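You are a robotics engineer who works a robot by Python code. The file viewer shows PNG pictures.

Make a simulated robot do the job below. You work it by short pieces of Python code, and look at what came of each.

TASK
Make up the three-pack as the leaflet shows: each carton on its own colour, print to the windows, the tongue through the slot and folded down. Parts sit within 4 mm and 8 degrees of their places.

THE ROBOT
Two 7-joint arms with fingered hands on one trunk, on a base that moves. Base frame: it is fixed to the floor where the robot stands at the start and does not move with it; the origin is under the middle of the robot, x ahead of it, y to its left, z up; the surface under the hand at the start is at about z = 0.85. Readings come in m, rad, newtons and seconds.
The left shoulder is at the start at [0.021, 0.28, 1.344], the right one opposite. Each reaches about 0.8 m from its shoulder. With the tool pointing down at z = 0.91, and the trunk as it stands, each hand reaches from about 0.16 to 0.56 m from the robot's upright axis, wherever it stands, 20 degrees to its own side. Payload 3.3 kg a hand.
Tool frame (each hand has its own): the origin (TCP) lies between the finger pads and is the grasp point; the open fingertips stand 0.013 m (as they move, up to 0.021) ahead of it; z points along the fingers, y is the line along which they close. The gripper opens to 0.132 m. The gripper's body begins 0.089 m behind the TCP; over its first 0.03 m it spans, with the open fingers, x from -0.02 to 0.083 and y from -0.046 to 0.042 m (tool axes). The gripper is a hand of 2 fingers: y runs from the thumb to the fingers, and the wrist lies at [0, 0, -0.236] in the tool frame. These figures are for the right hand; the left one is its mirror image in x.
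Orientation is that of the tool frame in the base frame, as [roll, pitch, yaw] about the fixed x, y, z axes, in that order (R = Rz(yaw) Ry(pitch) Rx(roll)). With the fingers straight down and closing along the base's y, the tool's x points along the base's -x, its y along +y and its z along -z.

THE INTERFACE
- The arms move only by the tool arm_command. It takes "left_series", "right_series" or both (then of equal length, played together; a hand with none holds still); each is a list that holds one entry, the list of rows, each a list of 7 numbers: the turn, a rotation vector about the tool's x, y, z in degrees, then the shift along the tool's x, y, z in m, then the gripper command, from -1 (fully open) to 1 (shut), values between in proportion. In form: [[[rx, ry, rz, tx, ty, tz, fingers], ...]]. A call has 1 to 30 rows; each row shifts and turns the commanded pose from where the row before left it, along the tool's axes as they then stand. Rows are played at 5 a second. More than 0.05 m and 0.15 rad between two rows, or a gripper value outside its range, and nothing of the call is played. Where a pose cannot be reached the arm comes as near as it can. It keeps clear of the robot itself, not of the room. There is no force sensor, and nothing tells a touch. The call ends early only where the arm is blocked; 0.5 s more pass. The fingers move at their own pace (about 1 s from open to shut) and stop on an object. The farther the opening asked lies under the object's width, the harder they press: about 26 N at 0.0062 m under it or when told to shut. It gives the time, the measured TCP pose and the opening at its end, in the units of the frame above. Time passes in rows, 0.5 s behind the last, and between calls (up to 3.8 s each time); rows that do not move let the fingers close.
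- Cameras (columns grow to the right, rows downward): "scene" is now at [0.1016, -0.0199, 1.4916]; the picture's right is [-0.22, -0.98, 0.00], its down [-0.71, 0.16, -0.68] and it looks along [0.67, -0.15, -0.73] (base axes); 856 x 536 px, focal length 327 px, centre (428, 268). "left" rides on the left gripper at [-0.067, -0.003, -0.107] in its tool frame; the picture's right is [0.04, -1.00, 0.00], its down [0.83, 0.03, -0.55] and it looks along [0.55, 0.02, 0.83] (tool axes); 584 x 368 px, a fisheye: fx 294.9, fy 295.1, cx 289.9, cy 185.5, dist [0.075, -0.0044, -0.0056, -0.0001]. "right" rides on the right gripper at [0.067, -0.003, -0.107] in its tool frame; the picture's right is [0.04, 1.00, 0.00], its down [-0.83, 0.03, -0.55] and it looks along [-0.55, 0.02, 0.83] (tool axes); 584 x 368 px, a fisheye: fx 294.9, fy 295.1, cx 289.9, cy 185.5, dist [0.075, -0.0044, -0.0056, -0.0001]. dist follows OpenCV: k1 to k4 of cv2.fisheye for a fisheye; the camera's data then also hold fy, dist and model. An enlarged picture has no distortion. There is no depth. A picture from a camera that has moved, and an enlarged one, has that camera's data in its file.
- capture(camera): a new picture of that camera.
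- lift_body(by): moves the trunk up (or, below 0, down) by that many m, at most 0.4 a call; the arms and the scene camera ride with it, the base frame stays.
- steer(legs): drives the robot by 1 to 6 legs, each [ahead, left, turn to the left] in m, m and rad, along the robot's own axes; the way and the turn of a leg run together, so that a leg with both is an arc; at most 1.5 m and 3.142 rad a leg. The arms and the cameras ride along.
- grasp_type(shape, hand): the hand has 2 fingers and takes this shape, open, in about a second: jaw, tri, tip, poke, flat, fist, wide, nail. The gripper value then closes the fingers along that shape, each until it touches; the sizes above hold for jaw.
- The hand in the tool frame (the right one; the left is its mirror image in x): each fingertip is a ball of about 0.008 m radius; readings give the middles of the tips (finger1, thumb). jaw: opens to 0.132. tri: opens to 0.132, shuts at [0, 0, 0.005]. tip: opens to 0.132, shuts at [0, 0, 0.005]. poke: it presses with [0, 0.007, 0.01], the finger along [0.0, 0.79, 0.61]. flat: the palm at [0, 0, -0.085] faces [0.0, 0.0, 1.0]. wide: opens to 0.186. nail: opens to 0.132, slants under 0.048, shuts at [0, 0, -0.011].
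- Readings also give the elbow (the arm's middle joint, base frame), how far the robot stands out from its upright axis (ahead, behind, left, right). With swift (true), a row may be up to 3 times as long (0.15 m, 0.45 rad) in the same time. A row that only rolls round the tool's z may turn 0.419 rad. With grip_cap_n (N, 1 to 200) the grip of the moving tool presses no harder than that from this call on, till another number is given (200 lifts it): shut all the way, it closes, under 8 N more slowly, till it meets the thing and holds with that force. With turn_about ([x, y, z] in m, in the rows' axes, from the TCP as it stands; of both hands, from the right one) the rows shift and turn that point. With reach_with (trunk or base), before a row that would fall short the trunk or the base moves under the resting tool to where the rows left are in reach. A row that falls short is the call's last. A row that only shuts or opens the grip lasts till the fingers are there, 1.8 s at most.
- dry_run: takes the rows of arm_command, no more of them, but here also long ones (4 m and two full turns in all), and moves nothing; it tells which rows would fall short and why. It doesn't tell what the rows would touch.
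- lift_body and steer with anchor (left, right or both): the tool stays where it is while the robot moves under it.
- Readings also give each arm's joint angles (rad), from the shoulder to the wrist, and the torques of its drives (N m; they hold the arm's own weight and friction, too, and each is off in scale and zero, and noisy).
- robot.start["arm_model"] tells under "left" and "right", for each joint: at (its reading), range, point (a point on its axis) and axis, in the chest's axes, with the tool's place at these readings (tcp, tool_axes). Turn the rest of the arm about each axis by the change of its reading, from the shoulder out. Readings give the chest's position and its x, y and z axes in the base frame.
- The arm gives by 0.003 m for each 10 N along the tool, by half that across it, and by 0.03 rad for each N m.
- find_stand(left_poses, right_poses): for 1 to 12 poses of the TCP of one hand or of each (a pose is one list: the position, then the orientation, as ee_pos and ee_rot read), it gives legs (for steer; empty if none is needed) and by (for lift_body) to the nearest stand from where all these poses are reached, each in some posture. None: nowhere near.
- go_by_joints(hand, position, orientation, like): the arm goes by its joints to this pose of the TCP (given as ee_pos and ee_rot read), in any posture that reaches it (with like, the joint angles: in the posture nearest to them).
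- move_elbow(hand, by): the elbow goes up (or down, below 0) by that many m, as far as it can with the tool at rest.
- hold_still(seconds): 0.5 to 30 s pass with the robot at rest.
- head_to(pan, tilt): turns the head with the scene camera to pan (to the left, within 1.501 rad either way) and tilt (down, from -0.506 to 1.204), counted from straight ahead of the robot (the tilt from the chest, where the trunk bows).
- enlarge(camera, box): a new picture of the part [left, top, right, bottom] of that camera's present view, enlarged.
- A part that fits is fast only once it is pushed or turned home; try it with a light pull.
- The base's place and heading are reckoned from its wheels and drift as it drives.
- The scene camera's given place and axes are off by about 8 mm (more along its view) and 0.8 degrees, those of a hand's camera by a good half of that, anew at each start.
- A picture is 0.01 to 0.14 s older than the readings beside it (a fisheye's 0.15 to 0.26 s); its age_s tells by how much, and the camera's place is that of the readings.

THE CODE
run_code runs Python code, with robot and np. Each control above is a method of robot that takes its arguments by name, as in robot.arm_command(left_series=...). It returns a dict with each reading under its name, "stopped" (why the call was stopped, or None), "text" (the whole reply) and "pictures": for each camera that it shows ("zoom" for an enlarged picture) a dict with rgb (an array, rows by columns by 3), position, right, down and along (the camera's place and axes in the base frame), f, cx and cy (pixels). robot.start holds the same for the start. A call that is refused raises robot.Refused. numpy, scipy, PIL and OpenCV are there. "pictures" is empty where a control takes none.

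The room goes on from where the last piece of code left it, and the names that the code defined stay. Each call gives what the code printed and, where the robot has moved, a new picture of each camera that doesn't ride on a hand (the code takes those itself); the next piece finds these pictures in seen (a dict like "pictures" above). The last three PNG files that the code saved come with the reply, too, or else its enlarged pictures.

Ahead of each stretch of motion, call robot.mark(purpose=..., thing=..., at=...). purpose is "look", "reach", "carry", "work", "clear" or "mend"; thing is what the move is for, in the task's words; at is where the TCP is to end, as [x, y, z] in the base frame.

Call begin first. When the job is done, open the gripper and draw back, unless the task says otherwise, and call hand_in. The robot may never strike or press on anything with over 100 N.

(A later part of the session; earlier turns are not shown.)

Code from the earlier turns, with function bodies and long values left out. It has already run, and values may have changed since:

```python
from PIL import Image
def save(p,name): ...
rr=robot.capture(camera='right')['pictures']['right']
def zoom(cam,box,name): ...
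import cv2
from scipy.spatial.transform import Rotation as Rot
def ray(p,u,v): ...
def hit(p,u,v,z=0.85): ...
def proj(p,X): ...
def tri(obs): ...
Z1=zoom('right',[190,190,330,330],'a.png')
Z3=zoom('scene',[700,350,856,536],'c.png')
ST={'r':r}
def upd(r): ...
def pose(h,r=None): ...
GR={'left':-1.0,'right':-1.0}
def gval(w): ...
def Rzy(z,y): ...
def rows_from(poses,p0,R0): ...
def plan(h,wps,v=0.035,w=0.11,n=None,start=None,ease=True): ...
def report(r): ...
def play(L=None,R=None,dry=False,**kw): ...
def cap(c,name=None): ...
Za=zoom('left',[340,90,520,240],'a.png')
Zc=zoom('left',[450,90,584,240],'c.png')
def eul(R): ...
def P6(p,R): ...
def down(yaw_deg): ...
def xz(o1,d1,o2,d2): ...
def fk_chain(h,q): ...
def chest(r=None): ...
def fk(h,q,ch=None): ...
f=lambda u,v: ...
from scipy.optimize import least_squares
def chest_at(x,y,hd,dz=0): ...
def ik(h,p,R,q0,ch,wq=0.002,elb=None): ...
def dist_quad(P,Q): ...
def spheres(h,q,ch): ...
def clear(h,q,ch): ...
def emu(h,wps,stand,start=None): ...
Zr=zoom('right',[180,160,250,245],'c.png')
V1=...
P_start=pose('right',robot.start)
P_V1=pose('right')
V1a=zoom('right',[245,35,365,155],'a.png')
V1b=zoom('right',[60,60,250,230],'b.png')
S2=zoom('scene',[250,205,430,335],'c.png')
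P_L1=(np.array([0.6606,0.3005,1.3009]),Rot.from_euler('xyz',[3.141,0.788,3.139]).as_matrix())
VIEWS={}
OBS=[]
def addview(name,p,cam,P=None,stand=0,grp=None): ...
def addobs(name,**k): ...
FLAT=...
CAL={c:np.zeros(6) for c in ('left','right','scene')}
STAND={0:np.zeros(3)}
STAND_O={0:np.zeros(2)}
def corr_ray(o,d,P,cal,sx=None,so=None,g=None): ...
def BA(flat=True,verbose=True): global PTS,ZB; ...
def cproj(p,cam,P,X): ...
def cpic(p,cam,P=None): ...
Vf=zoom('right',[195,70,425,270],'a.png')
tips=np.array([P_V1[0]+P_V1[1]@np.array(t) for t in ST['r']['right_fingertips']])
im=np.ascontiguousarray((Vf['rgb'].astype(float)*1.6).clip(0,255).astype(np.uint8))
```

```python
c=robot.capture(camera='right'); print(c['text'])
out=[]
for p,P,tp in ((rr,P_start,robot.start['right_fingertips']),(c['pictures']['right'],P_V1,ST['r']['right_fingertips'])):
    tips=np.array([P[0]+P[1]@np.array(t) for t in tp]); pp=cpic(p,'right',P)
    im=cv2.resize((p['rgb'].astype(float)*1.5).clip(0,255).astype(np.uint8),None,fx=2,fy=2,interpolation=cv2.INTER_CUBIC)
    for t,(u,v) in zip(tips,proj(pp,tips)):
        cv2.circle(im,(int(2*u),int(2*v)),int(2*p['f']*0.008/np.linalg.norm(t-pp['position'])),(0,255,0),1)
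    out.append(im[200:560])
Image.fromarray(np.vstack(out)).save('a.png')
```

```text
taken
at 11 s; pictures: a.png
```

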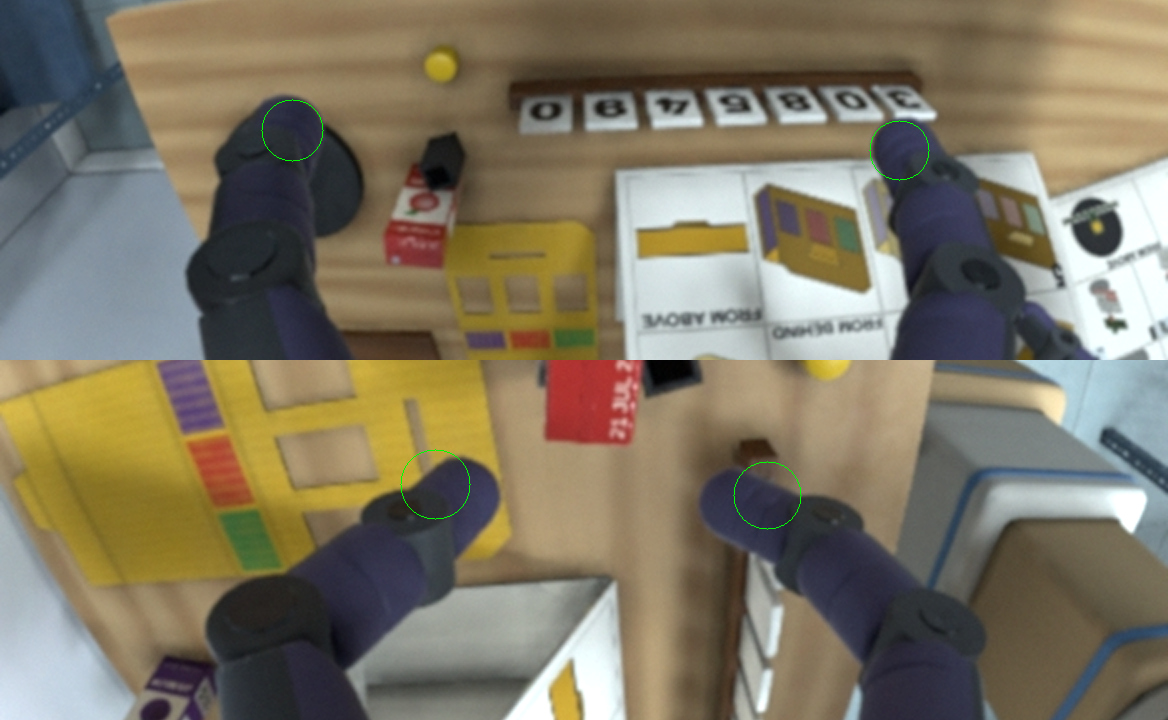

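```python
r=upd(robot.hold_still(seconds=0.5)); report(r); print(r['right_fingertips'])
print(pose('right')[0]-P_V1[0],Rot.from_matrix(pose('right')[1]@P_V1[1].T).as_rotvec())
print(V1['position'],V1a['position'],V1b['position'],P_V1[0]+P_V1[1]@np.array([0.067,-0.003,-0.107]))
def tipview(h,name,box=None):
    p=cap(h) if box is None else robot.enlarge(camera=h,box=box)['pictures']['zoom']; P=pose(h); pp=cpic(p,h,P)
    im=cv2.resize((p['rgb'].astype(float)*1.4).clip(0,255).astype(np.uint8),None,fx=2,fy=2,interpolation=cv2.INTER_CUBIC)
    tips=np.array([P[0]+P[1]@np.array(t) for t in ST['r'][h+'_fingertips']])
    for t,(u,v) in zip(tips,proj(pp,tips)):
        cv2.circle(im,(int(2*u),int(2*v)),int(2*p['f']*0.008/np.linalg.norm(t-pp['position'])),(0,255,0),1)
    Image.fromarray(im).save(name); return p
p=tipview('right','a.png'); print(p['position'])
```

```text
stopped None t 11.4
left [0.418  0.301  1.2804] [-3.135  0.524 -3.137] w 0.132 q [2.615, 0.787, -2.054, 2.145, -1.288, 0.241, -1.833] elb [0.1444, 0.4662, 1.5358]
right [ 0.516  -0.3035  1.0169] [-3.14   0.001 -1.622] w 0.06 q [1.719, 0.269, -2.238, 0.859, -1.152, 0.504, -0.867] elb [0.3048, -0.3343, 1.3713]
base [0.0014, 0.0003, -0.002] chest [0.006, 0.0003, 1.3484] [0.0068, 0.0004, 1.0] [-0.629, 0.131]
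[[0.0003, 0.0375, 0.0056], [0.0007, -0.0385, 0.0048]]
[ 0.0002 -0.0004  0.0005] [-0.0008  0.004  -0.001 ]
[ 0.5144 -0.3681  1.1222] [ 0.5144 -0.3681  1.1222] [ 0.5144 -0.3681  1.1222] [ 0.5148 -0.3703  1.1233]
[ 0.5143 -0.3696  1.1236]
at 11 s; pictures: scene, a.png
```

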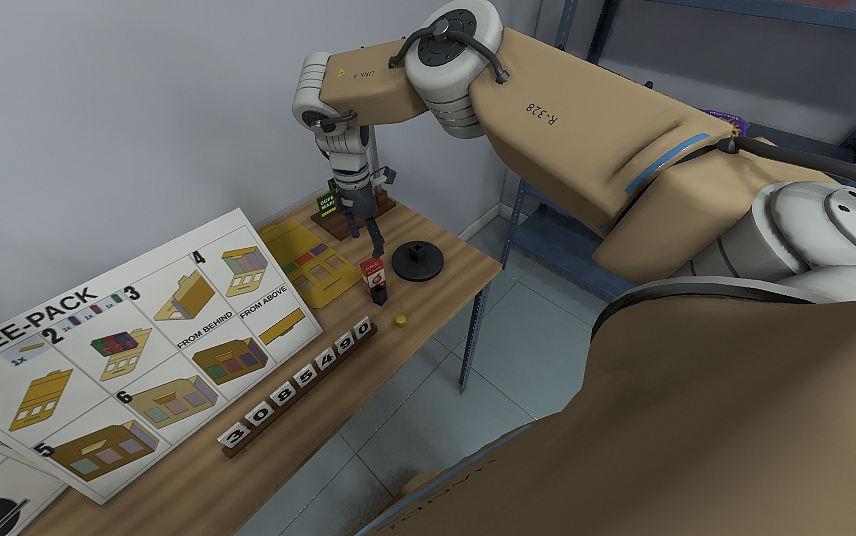

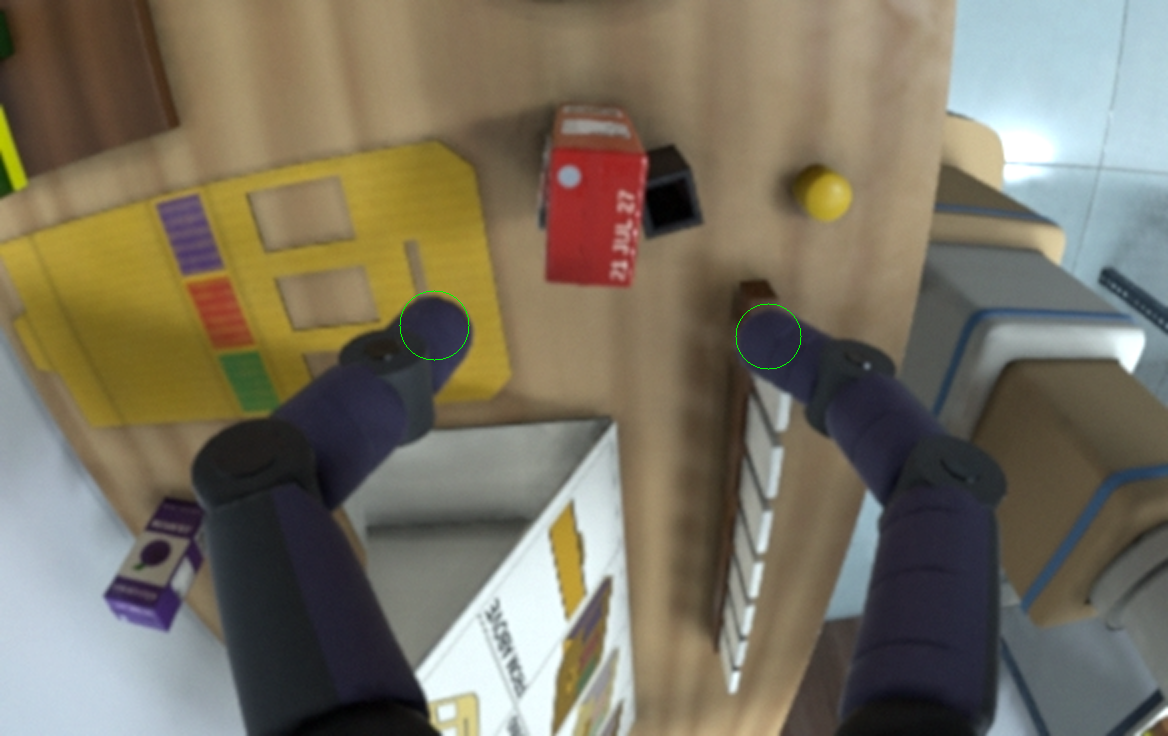

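```python
P_V2=pose('right')
V2a=zoom('right',[245,35,365,155],'a.png')
V2b=zoom('right',[0,70,170,230],'b.png')
print(V2a['position'],P_V2[0]+P_V2[1]@np.array([0.067,-0.003,-0.107]))
print(rr['position'],P_start[0]+P_start[1]@np.array([0.067,-0.003,-0.107]))
def rectify(pp,c,hd,z,size=(0.40,0.20),res=0.0004,gain=1.4):
    # picture: u (heading hd) to the right, v up
    W,H=int(size[0]/res),int(size[1]/res); uu,vv=np.meshgrid((np.arange(W)-W/2)*res,-(np.arange(H)-H/2)*res)
    X=np.stack([c[0]+uu*np.cos(hd)-vv*np.sin(hd),c[1]+uu*np.sin(hd)+vv*np.cos(hd),np.full_like(uu,z)],-1).reshape(-1,3)
    m=proj(pp,X).astype(np.float32).reshape(H,W,2)
    return (cv2.remap(pp['rgb'],m[...,0],m[...,1],cv2.INTER_CUBIC).astype(float)*gain).clip(0,255).astype(np.uint8)
BC=np.array([0.72865,-0.2282]); BH=np.radians(4.6)
im=rectify(cpic(V2b,'right',P_V2),BC,BH,ZB); im2=rectify(cpic(Z1,'right',P_start),BC,BH,ZB)
Image.fromarray(np.vstack([im,im2])).save('c.png')
```

```text
[ 0.5143 -0.3696  1.1236] [ 0.5154 -0.3707  1.1238]
[ 0.2227 -0.1905  1.2695] [ 0.2239 -0.1919  1.2687]
at 11 s; pictures: a.png, b.png, c.png
```

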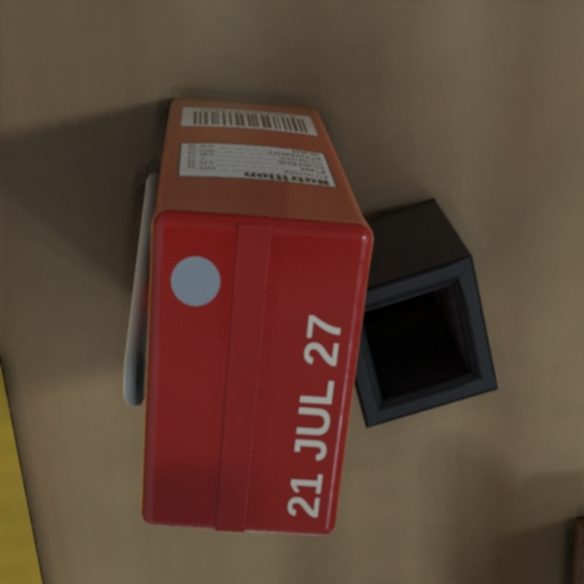

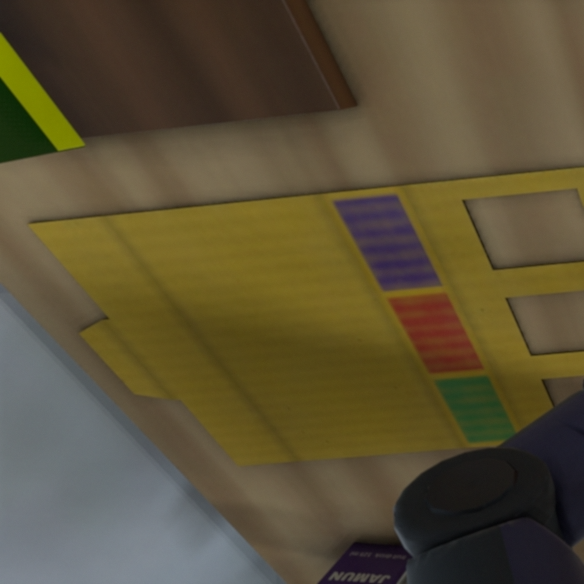

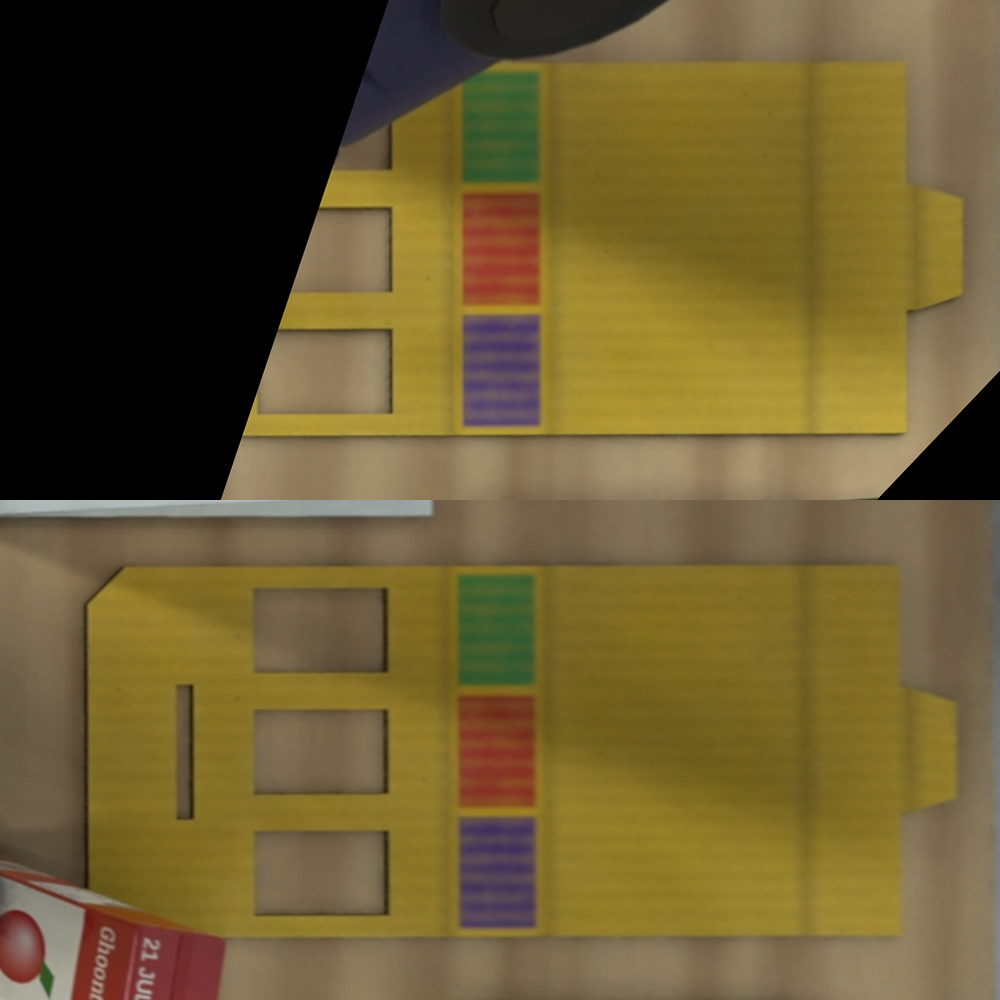

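```python
pp=cpic(V2a,'right',P_V2)
C=np.array([hit(pp,*a,0.9493) for a in [(153,209),(374,223),(334,534),(141,523)]]); cc=C.mean(0); ax=(C[2]-C[1])+(C[3]-C[0]); hd=np.degrees(np.arctan2(ax[1],ax[0]))+90
print(cc,hd)
gp=np.array([cc[0]+0.0003,cc[1],0.933])
robot.mark(purpose='reach',thing='red carton',at=list(map(float,gp)))
Rr=plan('right',[([gp[0],gp[1],0.975],down(hd)),(gp,None)],v=0.025)
r=play(R=Rr)
G1=tipview('right','a.png')
```

```text
[ 0.5172 -0.3075  0.9493] 175.61358781221978
right err mm [-0.5375  0.0802  0.6   ] deg [-0.0068 -0.091   0.1922]
stopped None t 13.5
left [0.4179 0.3008 1.2804] [-3.135  0.524 -3.139] w 0.132 q [2.615, 0.787, -2.054, 2.145, -1.286, 0.241, -1.833] elb [0.1444, 0.4662, 1.5358]
right [ 0.517  -0.3074  0.9336] [-3.14   0.    -1.644] w 0.06 q [1.51, 0.194, -2.306, 0.644, -1.007, 0.527, -0.867] elb [0.3088, -0.317, 1.3104]
base [0.0014, 0.0003, -0.002] chest [0.006, 0.0002, 1.3484] [0.0068, 0.0003, 1.0] [-0.629, 0.131]
at 14 s; pictures: scene, a.png
```

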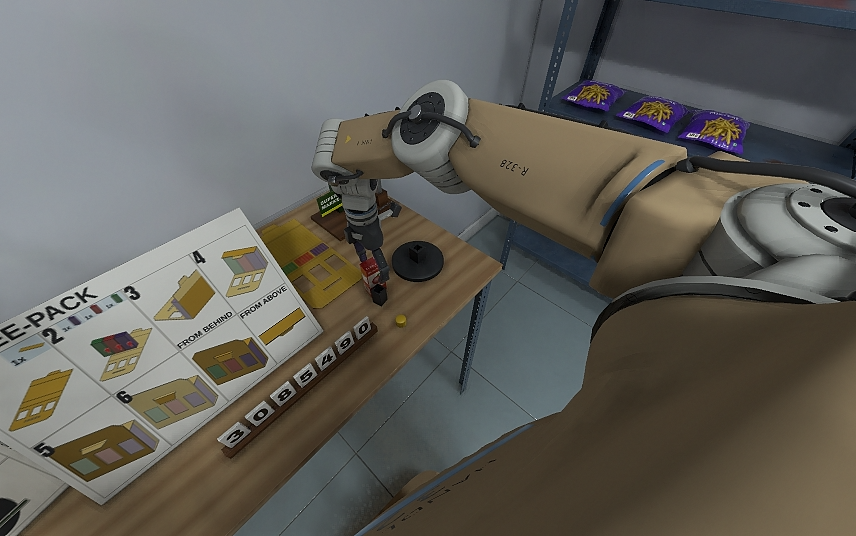

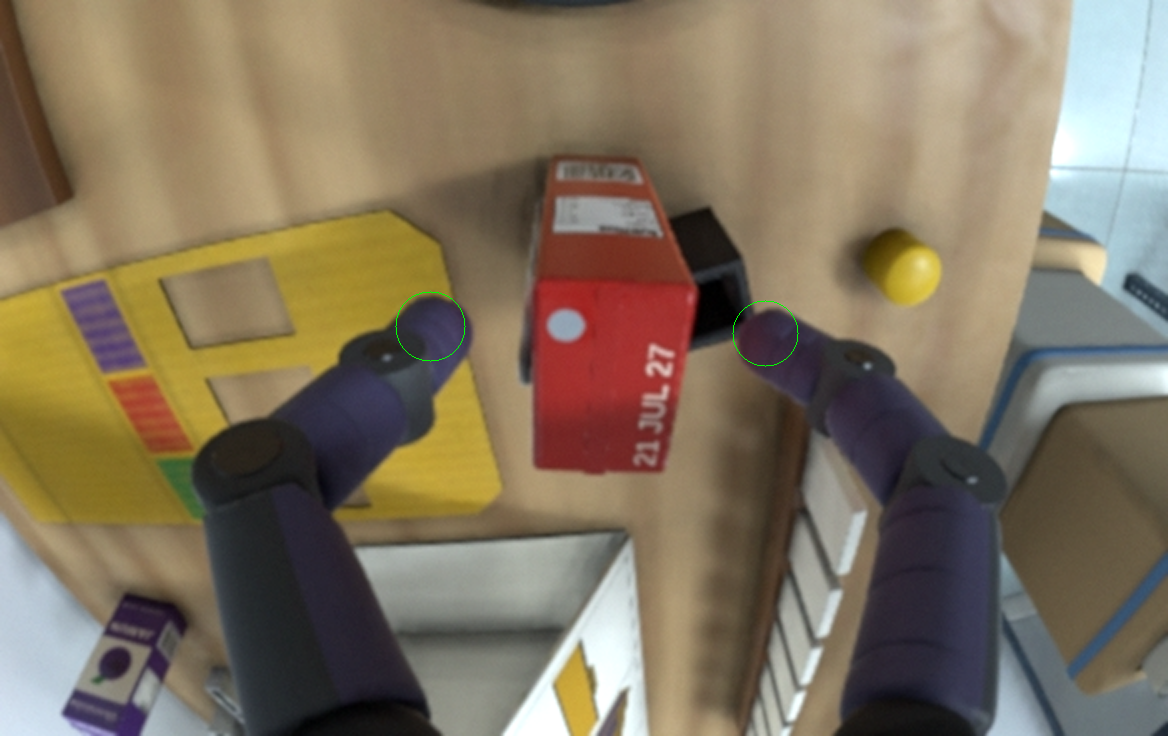

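```python
def grip(h,g,n=1,**kw):
    r=upd(robot.arm_command(**{h+'_series':[[[0,0,0,0,0,0,g]]*n]},**kw)); GR[h]=g; report(r); print(r[h+'_fingertips']); return r
r=grip('right',1.0,grip_cap_n=12)
G2=zoom('right',[225,50,385,260],'a.png')
```

```text
stopped None t 15.2
left [0.4182 0.301  1.2803] [-3.135  0.524 -3.137] w 0.132 q [2.615, 0.789, -2.054, 2.145, -1.288, 0.241, -1.833] elb [0.1444, 0.4662, 1.5358]
right [ 0.5173 -0.3073  0.9332] [ 3.141  0.    -1.644] w 0.0288 q [1.508, 0.192, -2.307, 0.641, -1.007, 0.529, -0.867] elb [0.309, -0.3152, 1.309]
base [0.0014, 0.0003, -0.002] chest [0.0063, 0.0004, 1.3484] [0.007, 0.0004, 1.0] [-0.629, 0.131]
[[-0.0006, 0.0214, 0.0048], [0.0002, -0.0228, 0.004]]
at 15 s; pictures: scene, a.png
```

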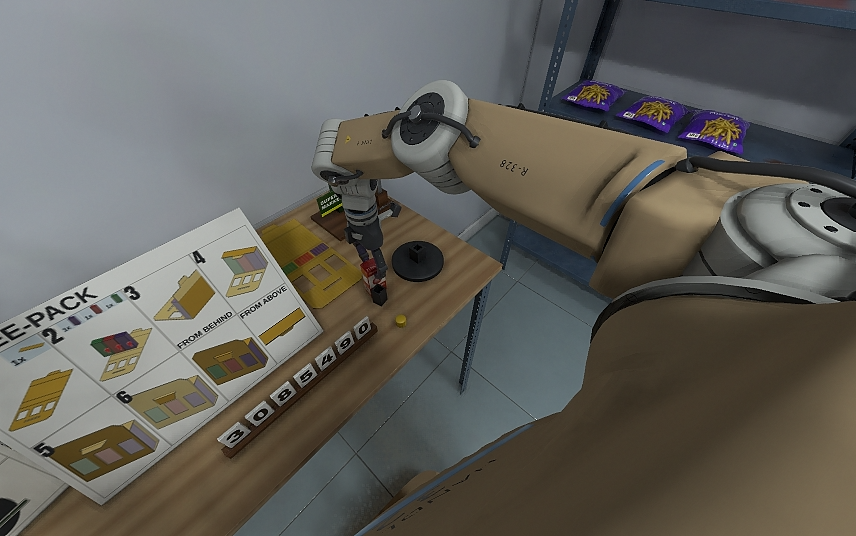

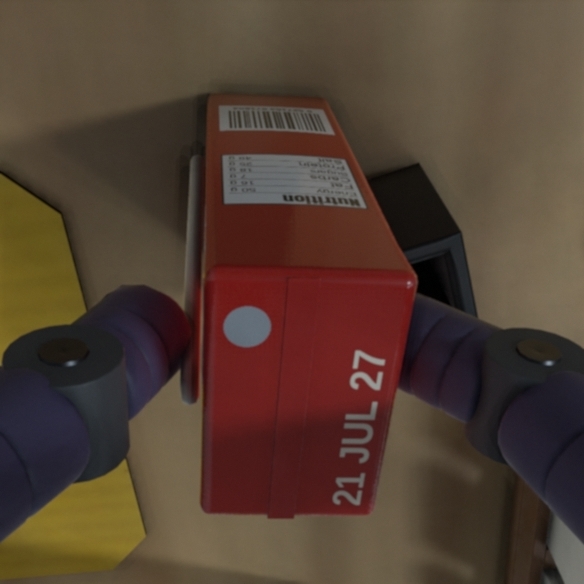

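```python
CW,CD,CH=0.0444,0.0284,0.0985
# carton frame: x to the back, y left (seen from the front), z up; origin at bottom centre
def cpt(n):
    return np.array([(CD/2 if n[0]=='b' else -CD/2),(CW/2 if n[1]=='L' else -CW/2),(CH if n[2]=='t' else 0)])
def fitbox(obs,p0,hd0,free=True):
    # obs: list of (corrected picture, name, u, v)
    def un(x): return p0+x[:3],Rot.from_rotvec(x[3:]).as_matrix()@Rot.from_euler('z',np.radians(hd0)).as_matrix()
    def f(x):
        p,R=un(x); e=[(proj(pp,p+R@cpt(n))[0]-[u,v])/pp['f']/0.0015 for pp,n,u,v in obs]
        return np.concatenate(e+[x[:3]/np.array([0.05,0.05,0.002 if free else 0.0002]),x[3:]/np.array([0.05,0.05,0.5] if free else [0.001,0.001,0.5])])
    s=least_squares(f,np.zeros(6),x_scale=0.001); p,R=un(s.x)
    print('bottom',p,'top',p+R[:,2]*CH,'rpy deg',np.degrees(Rot.from_matrix(R).as_euler('xyz')),'rms',np.sqrt((s.fun[:-6]**2).mean()))
    return p,R
pp=cpic(G2,'right')
cp,cR=fitbox([(pp,'bRt',204,266),(pp,'fRt',419,270),(pp,'fLt',373,516),(pp,'bLt',200,513),(pp,'bRb',208,93),(pp,'fRb',325,96)],np.array([0.517,-0.307,0.8508]),-4.4)
pp=cpic(V2a,'right',P_V2)
_=fitbox([(pp,'bRt',153,209),(pp,'fRt',374,223),(pp,'fLt',334,534),(pp,'bLt',141,523),(pp,'bRb',172,97),(pp,'fRb',315,106)],np.array([0.517,-0.307,0.8508]),-4.4)
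```

```text
bottom [ 0.5185 -0.3055  0.8514] top [ 0.5154 -0.3068  0.9499] rpy deg [ 0.888  -1.7723 -4.4639] rms 0.8059119683244563
bottom [ 0.5176 -0.3067  0.8521] top [ 0.5173 -0.308   0.9506] rpy deg [ 0.7638 -0.1246 -4.3171] rms 0.5591763346621573
at 15 s; pictures: none, as the robot has not moved
```

```python
pp=cpic(G1,'right')
print('edge',hit(pp,1070/2,10/2,0.851),hit(pp,1020/2,330/2,0.851),hit(pp,890/2,700/2,0.851))
sc=cpic(seen['scene'],'scene'); print('edge scene',hit(sc,501,267,0.851),hit(sc,380,385,0.851),hit(sc,240,527,0.851),'leg foot',hit(sc,462,392,0))
print('column',hit(pp,1065/2,408/2,0.885),hit(pp,1072/2,690/2,0.885))
robot.mark(purpose='carry',thing='red carton',at=[0.729,-0.228,0.935])
p0,R0=pose('right')
Rr=plan('right',[([p0[0]+0.001,p0[1],0.985],None),([0.505,-0.345,1.01],down(171))],v=0.028)
r=play(R=Rr)
G3=zoom('right',[225,50,385,260],'a.png')
```

```text
edge [ 0.3462 -0.3913  0.851 ] [ 0.3295 -0.2588  0.851 ] [0.2709 0.1028 0.851 ]
edge scene [ 0.3594 -0.5901  0.851 ] [ 0.3246 -0.1707  0.851 ] [0.2942 0.1202 0.851 ] leg foot [ 0.3766 -0.56    0.    ]
column [ 0.3201 -0.2409  0.885 ] [0.087  0.0992 0.885 ]
right err mm [-1.4 -0.8  0.1] deg [-0.2594  0.1919 -0.1794]
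stopped None t 17.8
left [0.4181 0.3006 1.2804] [-3.135  0.524 -3.139] w 0.132 q [2.615, 0.787, -2.054, 2.145, -1.286, 0.241, -1.833] elb [0.1444, 0.4662, 1.5358]
right [ 0.5036 -0.3458  1.0101] [ 3.139 -0.005 -1.731] w 0.0286 q [1.716, 0.394, -2.197, 0.927, -1.173, 0.436, -0.831] elb [0.2994, -0.3729, 1.3693]
base [0.0014, 0.0003, -0.002] chest [0.0062, -0.0001, 1.3484] [0.0069, 0.0001, 1.0] [-0.629, 0.131]
at 18 s; pictures: scene, a.png
```

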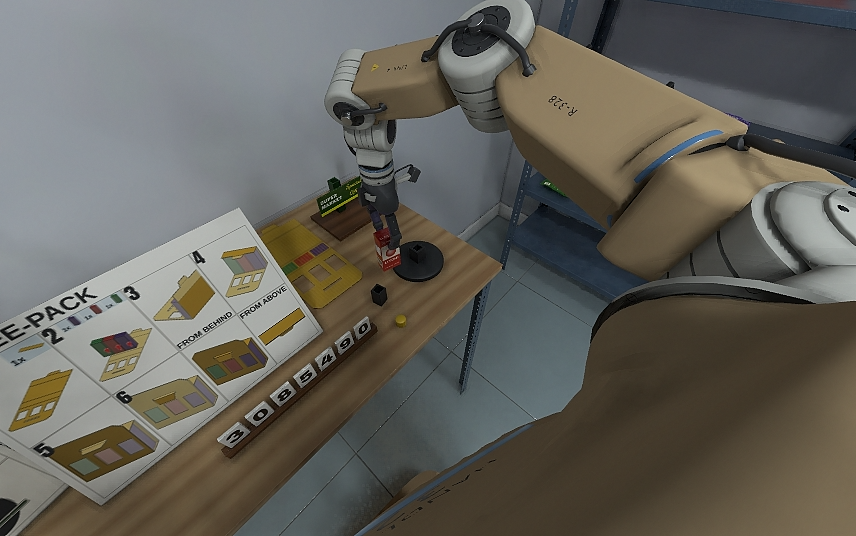

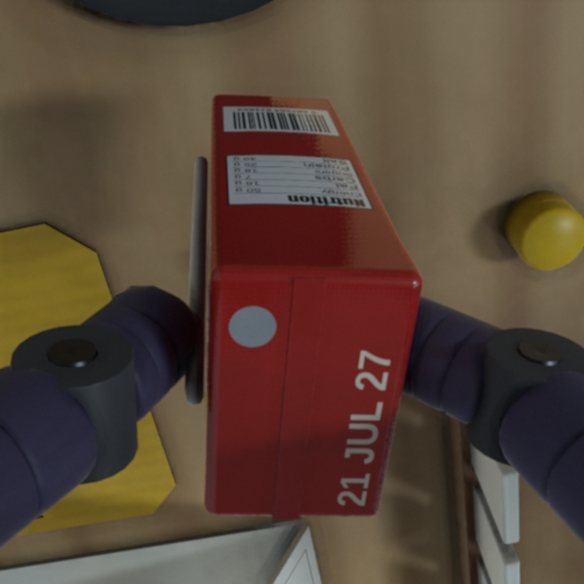

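```python
def leg_to(x,y,hd):
    x0,y0,h0=ST['r']['robot x, y, heading']; th=hd-h0
    d=np.array([[np.cos(h0),np.sin(h0)],[-np.sin(h0),np.cos(h0)]])@np.array([x-x0,y-y0])
    V=np.eye(2) if abs(th)<1e-6 else np.array([[np.sin(th),-(1-np.cos(th))],[1-np.cos(th),np.sin(th)]])/th
    v=np.linalg.solve(V,d); return [float(v[0]),float(v[1]),float(th)]
lg=leg_to(0.155,-0.01,np.radians(14)); print(lg)
r=upd(robot.steer(legs=[lg])); report(r)
```

```text
[0.15161177622731875, -0.028864072575115318, 0.24634609527920615]
stopped None t 20.0
left [0.4907 0.3824 1.2805] [-3.137  0.522 -2.893] w 0.132 q [2.613, 0.787, -2.054, 2.143, -1.286, 0.241, -1.834] elb [0.1837, 0.48, 1.5328]
right [ 0.729  -0.2229  1.0101] [-3.141  0.002 -1.485] w 0.0286 q [1.716, 0.401, -2.192, 0.934, -1.169, 0.433, -0.829] elb [0.5383, -0.2998, 1.3679]
base [0.1567, -0.0124, 0.246] chest [0.1626, -0.0096, 1.3481] [0.0071, 0.0018, 1.0] [-0.629, 0.131]
at 20 s; pictures: scene
```

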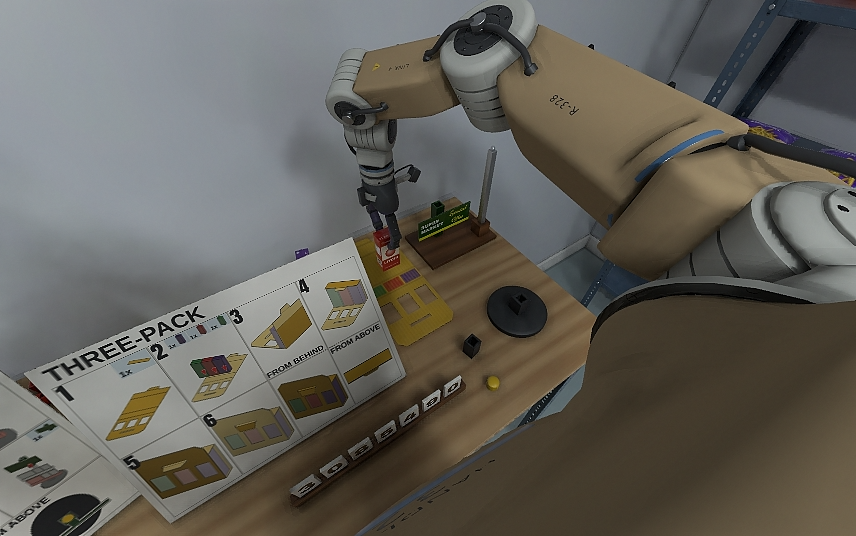

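```python
P_V3=pose('right')
V3=cap('right','a.png')
V3a=zoom('right',[225,50,385,260],'b.png')
V3b=zoom('right',[170,0,430,200],'c.png')
```

```text
at 20 s; pictures: a.png, b.png, c.png
```

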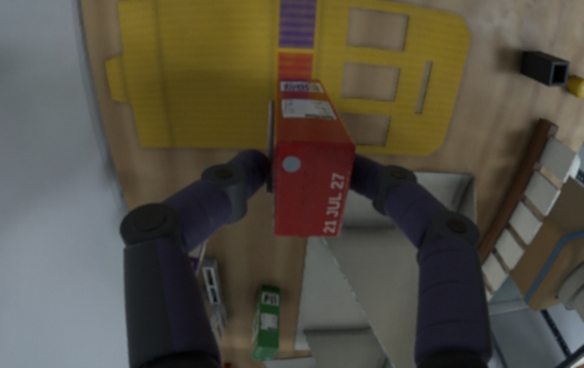

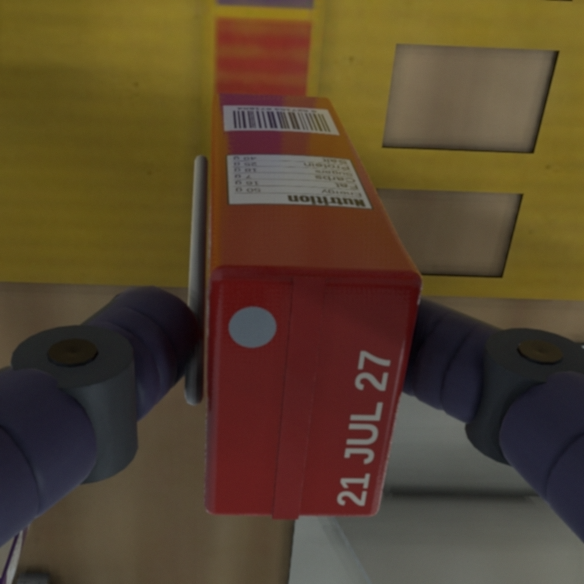

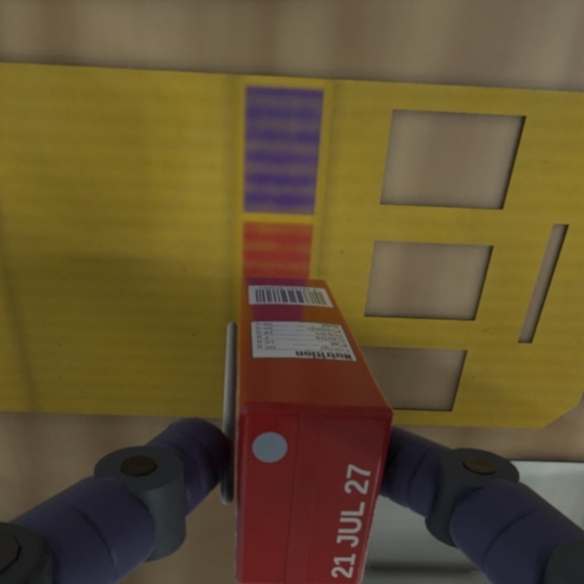

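```python
STAND_O[1]=np.array([0.157,-0.012])
addview('V3b',V3b,'right',P_V3,stand=1,grp='r3')
addobs('V3b',pfR=(246,86),pnR=(324,89),pnL=(314,214),pfL=(244,212),wRfR=(393,110),wRnR=(526,116),wRnL=(503,209),wRfL=(380,205),wMfR=(374,241),wMnR=(493,246),wMnL=(475,320),wMfL=(364,317),wLnR=(467,350),wLnL=(453,411),sfR=(553,224),snR=(569,225),snL=(532,343),FLs=(542,428))
addview('V2a',V2a,'right',P_V2,grp='r2');addview('V2b',V2b,'right',P_V2,grp='r2')
addobs('V2a',rbR=(153,209),rfR=(374,223),rfL=(334,534),rbL=(141,523),rdot=(195,281),rfRb=(315,106),sl1=(472,253),sl2=(498,388),sl3=(367,426))
addobs('V2b',topR=(30,223),topL=(237,465),tongR=(80,331),tongL=(135,395),pfR=(334,201),pnR=(398,195),pnL=(443,285),pfL=(386,291),gfL=(471,444),wRfR=(463,200),wRfL=(494,269),wMfR=(505,298),wMfL=(531,355))
OBS[:]=[o for o in OBS if not(o[0]=='S2' and o[1] in('rfL','rbL','rfR'))]
BA()
# blank model (u,v) from the fitted points
BC0=(PTS['pfR']+PTS['pnR']+PTS['gfL']+PTS['gnL'])[:2]/4
a1=(PTS['topL']+PTS['topR']-PTS['FLf']-PTS['FRf'])[:2]; BH0=np.arctan2(a1[1],a1[0]); print(BC0,np.degrees(BH0))
R2=lambda a:np.array([[np.cos(a),-np.sin(a)],[np.sin(a),np.cos(a)]])
BM={k:R2(BH0).T@(PTS[k][:2]-BC0) for k in FLAT}; print({k:(v*1000).round(1) for k,v in sorted(BM.items())})
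def fitblank(obs):
    A=np.array([BM[n] for pp,n,u,v in obs]); B=np.array([hit(pp,u,v,ZB)[:2] for pp,n,u,v in obs])
    a=A-A.mean(0); b=B-B.mean(0); th=np.arctan2((a[:,0]*b[:,1]-a[:,1]*b[:,0]).sum(),(a*b).sum()); c=B.mean(0)-R2(th)@A.mean(0)
    print('blank',c,np.degrees(th),'res mm',np.abs((A@R2(th).T+c-B)*1000).max(),'scale',np.sqrt((b**2).sum()/(a**2).sum())); return c,th
pp=cpic(V3b,'right',P_V3)
BC,BH=fitblank([(pp,n,u,v) for w,n,u,v in OBS if w=='V3b'])
pp=cpic(V3a,'right',P_V3)
cp,cR=fitbox([(pp,'bRt',211,266),(pp,'fRt',423,271),(pp,'fLt',377,517),(pp,'bLt',205,514),(pp,'bRb',213,95),(pp,'fRb',329,98)],np.array([0.729,-0.223,0.928]),5)
print('in hand',P_V3[1].T@(cp-P_V3[0]))
```

```text
rms mrad 0.7092276835744872 worst [(('Zr', 'rfR'), np.float64(2.4)), (('V2b', 'gfL'), np.float64(1.8)), (('Z1', 'topL'), np.float64(1.8)), (('V3b', 'wRfL'), np.float64(1.7))]
{'left': array([ 0.6, -0.4,  0.7,  4.2,  1.3,  1.2]), 'right': array([  0.1,  -9.2,  -1.8, -11.7,  -6.6,  -1.7]), 'scene': array([ 9.4, -0.7,  8.4,  0.2, -2.2, -1.5])} ZB 0.8515420435052657 {0: array([0., 0., 0.]), 1: array([-0.0006,  0.0002, -0.0039])}
grp {'S2': array([-0.1,  0. , -0.1,  0.3,  0.3, -0.9]), 'Z3': array([ 0.1,  0.1,  0.1,  0.2, -0.5,  1. ]), 'l1': array([ 0. , -0. , -0. , -0.2,  0.1, -0.4]), 'r0': array([-0.1, -0.2,  0.1,  0.1, -1.1,  1. ]), 'r1': array([-0.2, -0.3,  0.5,  0.2,  1.2,  0.8]), 'r2': array([ 0.4,  0.4, -0.8, -1. , -0.7, -1.5]), 'r3': array([-0. ,  0. ,  0.3,  0.3,  0.7, -0. ])}
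[ 0.729  -0.2277] 4.762133301244402
{'FLf': array([-164.8,   59.2]), 'FLs': array([-149.2,   73.8]), 'FRf': array([-163.9,  -59.8]), 'FRs': array([-148.6,  -74.7]), 'gfL': array([15.3, 71.1]), 'gnL': array([-15.2,  70.5]), 'pfL': array([ 15. , -26.3]), 'pfR': array([ 15.2, -70.8]), 'pnL': array([-15.2, -26.7]), 'pnR': array([-15.3, -70.9]), 'sfR': array([-121.5,  -27.1]), 'snL': array([-128.6,   26.8]), 'snR': array([-128.4,  -27. ]), 'tongL': array([184.2,  19.9]), 'tongR': array([183.6, -19.7]), 'topL': array([162.3,  73.9]), 'topR': array([161. , -74.4]), 'wLfL': array([-43.1,  65.9]), 'wLfR': array([-43.5,  31.8]), 'wLnL': array([-97.7,  65.4]), 'wLnR': array([-97.3,  31.6]), 'wMfL': array([-43.4,  16.7]), 'wMfR': array([-43.2, -17. ]), 'wMnL': array([-97.4,  16.6]), 'wMnR': array([-97.1, -16.9]), 'wRfL': array([-43.6, -31.9]), 'wRfR': array([-43.6, -65.5]), 'wRnL': array([-97.3, -32. ]), 'wRnR': array([-97.3, -65.7])}
blank [ 0.7306 -0.2258] 4.988129078579104 res mm 0.5244506230656087 scale 0.9978781125006172
bottom [ 0.7303 -0.2209  0.928 ] top [ 0.7279 -0.2229  1.0264] rpy deg [ 1.0466 -1.4966  4.6427] rms 0.516766480040017
in hand [-0.0017 -0.0014  0.0821]
at 20 s; pictures: none, as the robot has not moved
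```

```python
def place_pose(cp,cR,P,tgt,hd,fix_roll=False):
    e=Rot.from_matrix(Rot.from_euler('z',-hd).as_matrix()@cR).as_euler('xyz')
    Rt=Rot.from_euler('z',hd).as_matrix()@Rot.from_euler('x',0 if fix_roll else e[0]).as_matrix()
    dR=Rt@cR.T
    ref=np.array([0,0,CH*0.3])
    return np.array(tgt)+Rt@ref*0+np.array([0,0,ref[2]])+dR@(P[0]-(cp+cR@ref)),dR@P[1]
tg=np.array([*(BC+R2(BH)@np.array([-0.0006,0])),0.8521])
pp_,Rp=place_pose(cp,cR,P_V3,tg,BH); print(pp_,np.degrees(eul(Rp)))
Rr=plan('right',[([pp_[0],pp_[1],0.97],Rp),([pp_[0],pp_[1],0.9395],Rp)],v=0.025)
r=play(R=Rr)
P_V4=pose('right')
V4a=zoom('right',[225,50,385,260],'a.png')
V4b=zoom('right',[170,0,430,200],'b.png')
```

```text
[ 0.7308 -0.2272  0.9342] [178.5374   0.1217 -84.7419]
right err mm [ 0.6873 -0.1255  0.5   ] deg [ 0.1904 -0.2661  0.1723]
stopped None t 21.4
left [0.4886 0.3834 1.2804] [-3.138  0.523 -2.891] w 0.132 q [2.613, 0.789, -2.054, 2.145, -1.286, 0.241, -1.833] elb [0.1837, 0.48, 1.5328]
right [ 0.7315 -0.2273  0.94  ] [ 3.121  0.005 -1.476] w 0.0278 q [1.527, 0.298, -2.276, 0.681, -1.042, 0.52, -0.885] elb [0.5376, -0.2718, 1.3187]
base [0.1564, -0.0125, 0.246] chest [0.1613, -0.0082, 1.3478] [0.0068, 0.0019, 1.0] [-0.629, 0.131]
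at 21 s; pictures: scene, a.png, b.png
```

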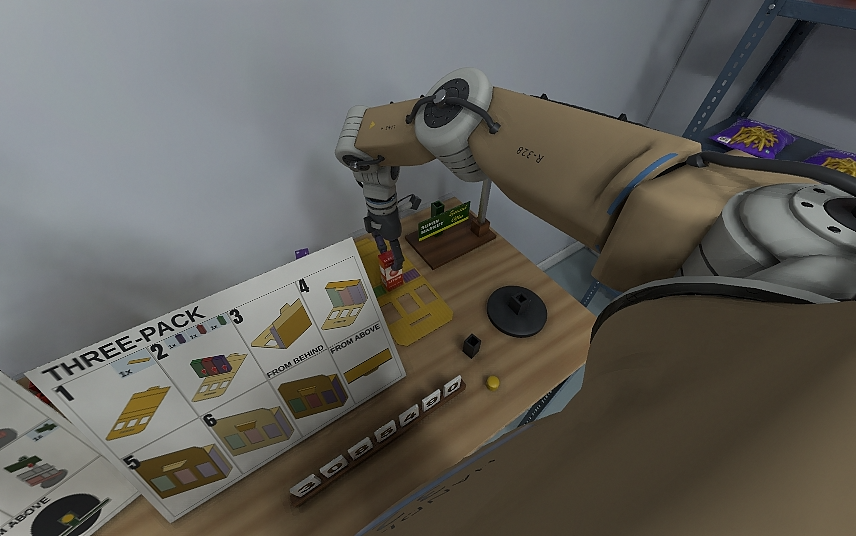

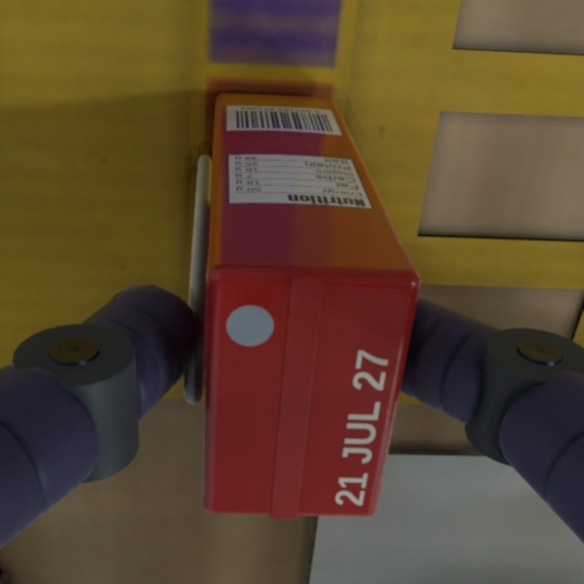

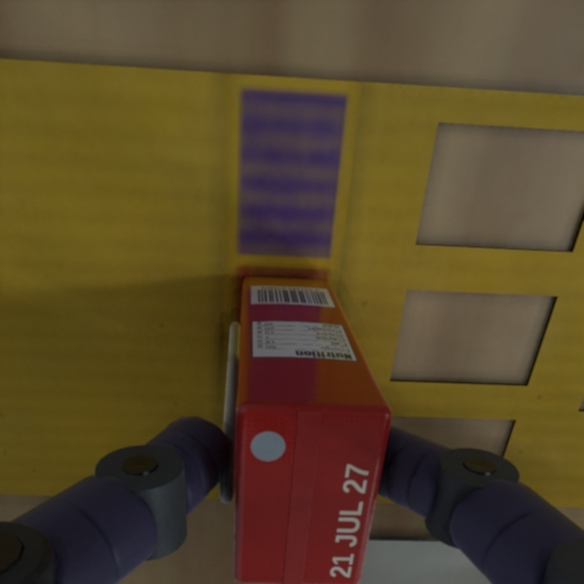

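```python
pp=cpic(V4b,'right',P_V4)
BC,BH=fitblank([(pp,n,*uv) for n,uv in dict(pfR=(241,89),pnR=(348,95),pnL=(331,256),pfL=(238,254),wRfR=(438,123),wRfL=(415,244),wRnL=(574,251),wMfR=(407,290),wMnR=(558,296),wMnL=(529,385),wMfL=(389,381),wLnR=(516,420)).items()])
pp=cpic(V4a,'right',P_V4)
cp,cR=fitbox([(pp,'bRt',207,265),(pp,'fRt',420,270),(pp,'fLt',376,517),(pp,'bLt',203,513),(pp,'bRb',216,93),(pp,'fRb',331,96)],np.array([0.729,-0.223,0.858]),5)
def inblank(X): return np.array([*(R2(BH).T@(np.array(X)[:2]-BC)),X[2]-ZB])*1000
print('bottom',inblank(cp),'top',inblank(cp+cR[:,2]*CH),'edge',inblank(hit(pp,216,93,0.857)),inblank(hit(pp,331,96,0.857)))
```

```text
blank [ 0.7319 -0.2263] 4.991920345780722 res mm 0.6426441425595453 scale 0.9954345761043951
bottom [ 0.7309 -0.2247  0.8567] top [ 0.7315 -0.2263  0.9552] rpy deg [0.9609 0.3112 5.3997] rms 0.6792953542230113
bottom [-0.9442  1.6887  5.2025] top [ -0.3974   0.0406 103.6872] edge [ 13.0963 -20.4275   5.458 ] [-14.5499 -20.8891   5.458 ]
at 21 s; pictures: none, as the robot has not moved
```

```python
p0,R0=pose('right')
t=np.array([p0[0]+0.0001,p0[1]-0.0007,0.9342])
r=play(R=[((p0+t)/2,R0,1.0),(t,R0,1.0)])
robot.mark(purpose='clear',thing='red carton',at=[0.745,-0.195,1.06])
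r=grip('right',gval(0.06))
V5=zoom('right',[225,50,385,260],'a.png'); P_V5=pose('right')
p0,R0=pose('right')
Rr=plan('right',[([p0[0],p0[1],0.985],None),([0.742,-0.20,1.05],down(160))],v=0.035)
d=play(R=Rr,dry=True)
```

```text
right err mm [1.3 1.  0.6] deg [-0.2497  0.2066 -0.0566]
stopped None t 22.3
left [0.4883 0.3827 1.2805] [-3.138  0.523 -2.891] w 0.132 q [2.613, 0.789, -2.054, 2.145, -1.286, 0.241, -1.833] elb [0.1837, 0.48, 1.5328]
right [ 0.7329 -0.227   0.9348] [ 3.117  0.001 -1.477] w 0.0277 q [1.506, 0.269, -2.314, 0.62, -1.028, 0.562, -0.89] elb [0.5343, -0.2641, 1.3095]
base [0.1564, -0.0124, 0.246] chest [0.1616, -0.0094, 1.3479] [0.0062, 0.0019, 1.0] [-0.629, 0.131]
stopped None t 23.4
left [0.4887 0.3827 1.2804] [-3.138  0.523 -2.891] w 0.132 q [2.613, 0.789, -2.054, 2.145, -1.286, 0.241, -1.834] elb [0.1837, 0.48, 1.5328]
right [ 0.7313 -0.2281  0.9341] [ 3.117 -0.004 -1.476] w 0.0601 q [1.504, 0.269, -2.316, 0.618, -1.028, 0.564, -0.892] elb [0.5346, -0.2648, 1.3101]
base [0.1564, -0.0125, 0.246] chest [0.162, -0.0093, 1.3478] [0.0065, 0.0019, 1.0] [-0.629, 0.131]
[[0.0008, 0.0384, 0.0046], [-0.0002, -0.0387, 0.0054]]
every row is in reach
right fingertips at the last pose, as now bent (base frame): [[0.706, -0.187, 1.046], [0.778, -0.214, 1.045]]
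at 23 s; pictures: scene, a.png
```

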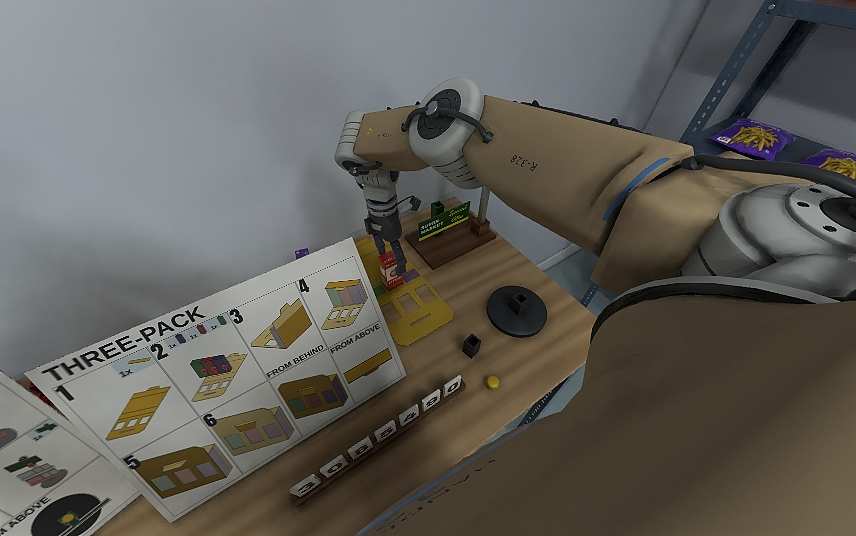

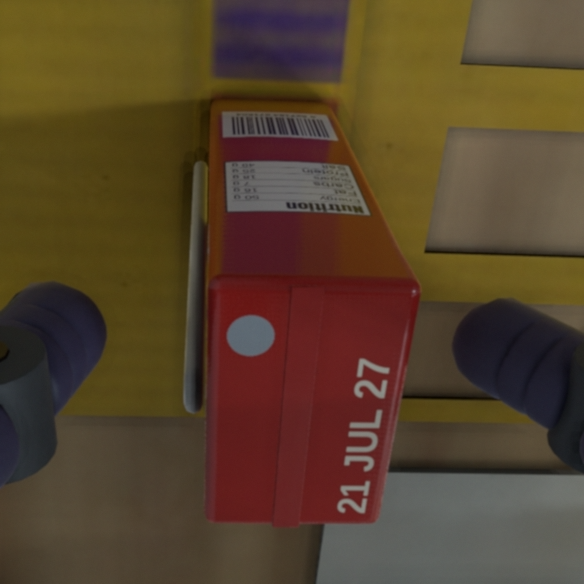

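```python
r=play(R=Rr)
P_V6=pose('right'); V6=cap('right','a.png'); V6b=zoom('right',[170,0,430,200],'b.png')
q=ST['r']['right_joint angles']
for a in range(14,44,4): print(a,clear('right',q,chest_at(0.1564,-0.0125,np.radians(a),0.004)),fk('right',q,chest_at(0.1564,-0.0125,np.radians(a),0.004))[0],fk('left',ST['r']['left_joint angles'],chest_at(0.1564,-0.0125,np.radians(a),0.004))[0])
```

```text
right err mm [ 0.6 -1.6  1.8] deg [ 0.1927  0.0269 -0.0651]
stopped None t 25.9
left [0.4887 0.3828 1.2804] [-3.138  0.523 -2.891] w 0.132 q [2.613, 0.789, -2.054, 2.145, -1.286, 0.241, -1.833] elb [0.1837, 0.48, 1.5328]
right [ 0.7426 -0.2016  1.0518] [ 3.14   0.003 -1.921] w 0.0603 q [1.726, 0.257, -2.157, 0.66, -1.333, 0.52, -0.552] elb [0.5338, -0.2569, 1.3769]
base [0.1564, -0.0124, 0.246] chest [0.162, -0.0092, 1.3478] [0.0066, 0.002, 1.0] [-0.629, 0.131]
14 (np.float64(0.075), 'hand') [ 0.7375 -0.2041  1.0533] [0.4838 0.3788 1.2828]
18 (np.float64(0.068), 'hand') [ 0.7494 -0.1631  1.0533] [0.4558 0.4007 1.2828]
22 (np.float64(0.074), 'hand') [ 0.7585 -0.1213  1.0533] [0.4262 0.4206 1.2828]
26 (np.float64(0.083), 'hand') [ 0.7646 -0.0791  1.0533] [0.3953 0.4383 1.2828]
30 (np.float64(0.089), 'hand') [ 0.7678 -0.0365  1.0533] [0.3633 0.4539 1.2828]
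34 (np.float64(0.092), 'hand') [0.768  0.0062 1.0533] [0.3303 0.4672 1.2828]
38 (np.float64(0.093), 'hand') [0.7652 0.0488 1.0533] [0.2964 0.4781 1.2828]
42 (np.float64(0.091), 'hand') [0.7594 0.0911 1.0533] [0.2618 0.4867 1.2828]
at 26 s; pictures: scene, a.png, b.png
```

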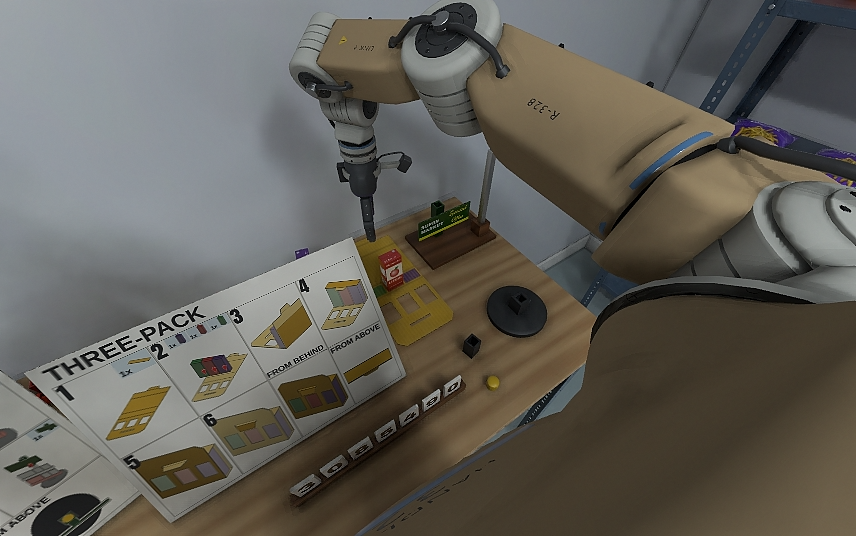

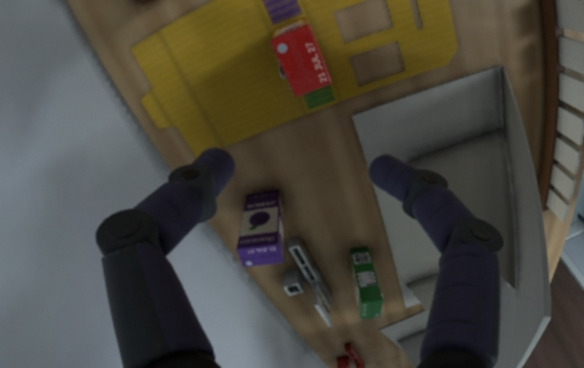

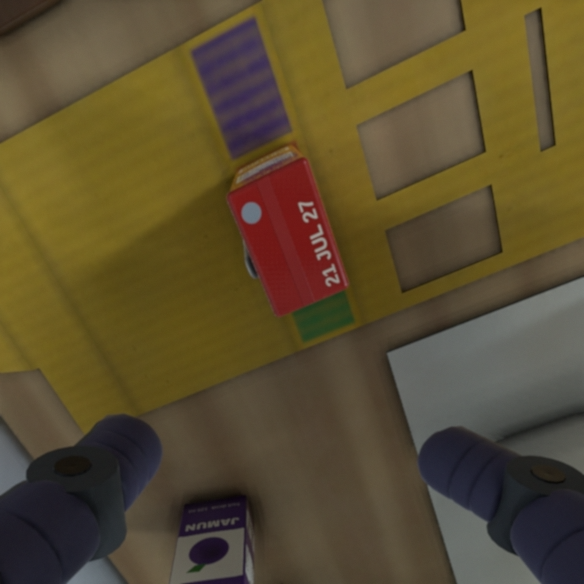

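```python
V6c=zoom('right',[220,170,400,340],'a.png')
robot.mark(purpose='reach',thing='green carton',at=[0.73,0.098,0.933])
r=upd(robot.steer(legs=[[0.0,0.0,float(np.radians(41)-0.246)]])); report(r)
P_V7=pose('right'); V7=cap('right','b.png'); V7a=zoom('right',[220,0,420,180],'c.png')
```

```text
stopped None t 27.8
left [0.2771 0.4903 1.2804] [-3.137  0.523 -2.424] w 0.132 q [2.613, 0.789, -2.054, 2.145, -1.286, 0.241, -1.834] elb [-0.0397, 0.4411, 1.5341]
right [0.7657 0.0819 1.0508] [ 3.139  0.003 -1.456] w 0.0603 q [1.726, 0.257, -2.159, 0.66, -1.333, 0.522, -0.553] elb [0.606, -0.0628, 1.3769]
base [0.1547, -0.0075, 0.711] chest [0.1614, -0.0051, 1.3467] [0.0052, 0.0045, 1.0] [-0.629, 0.131]
at 28 s; pictures: scene, a.png, b.png, c.png
```

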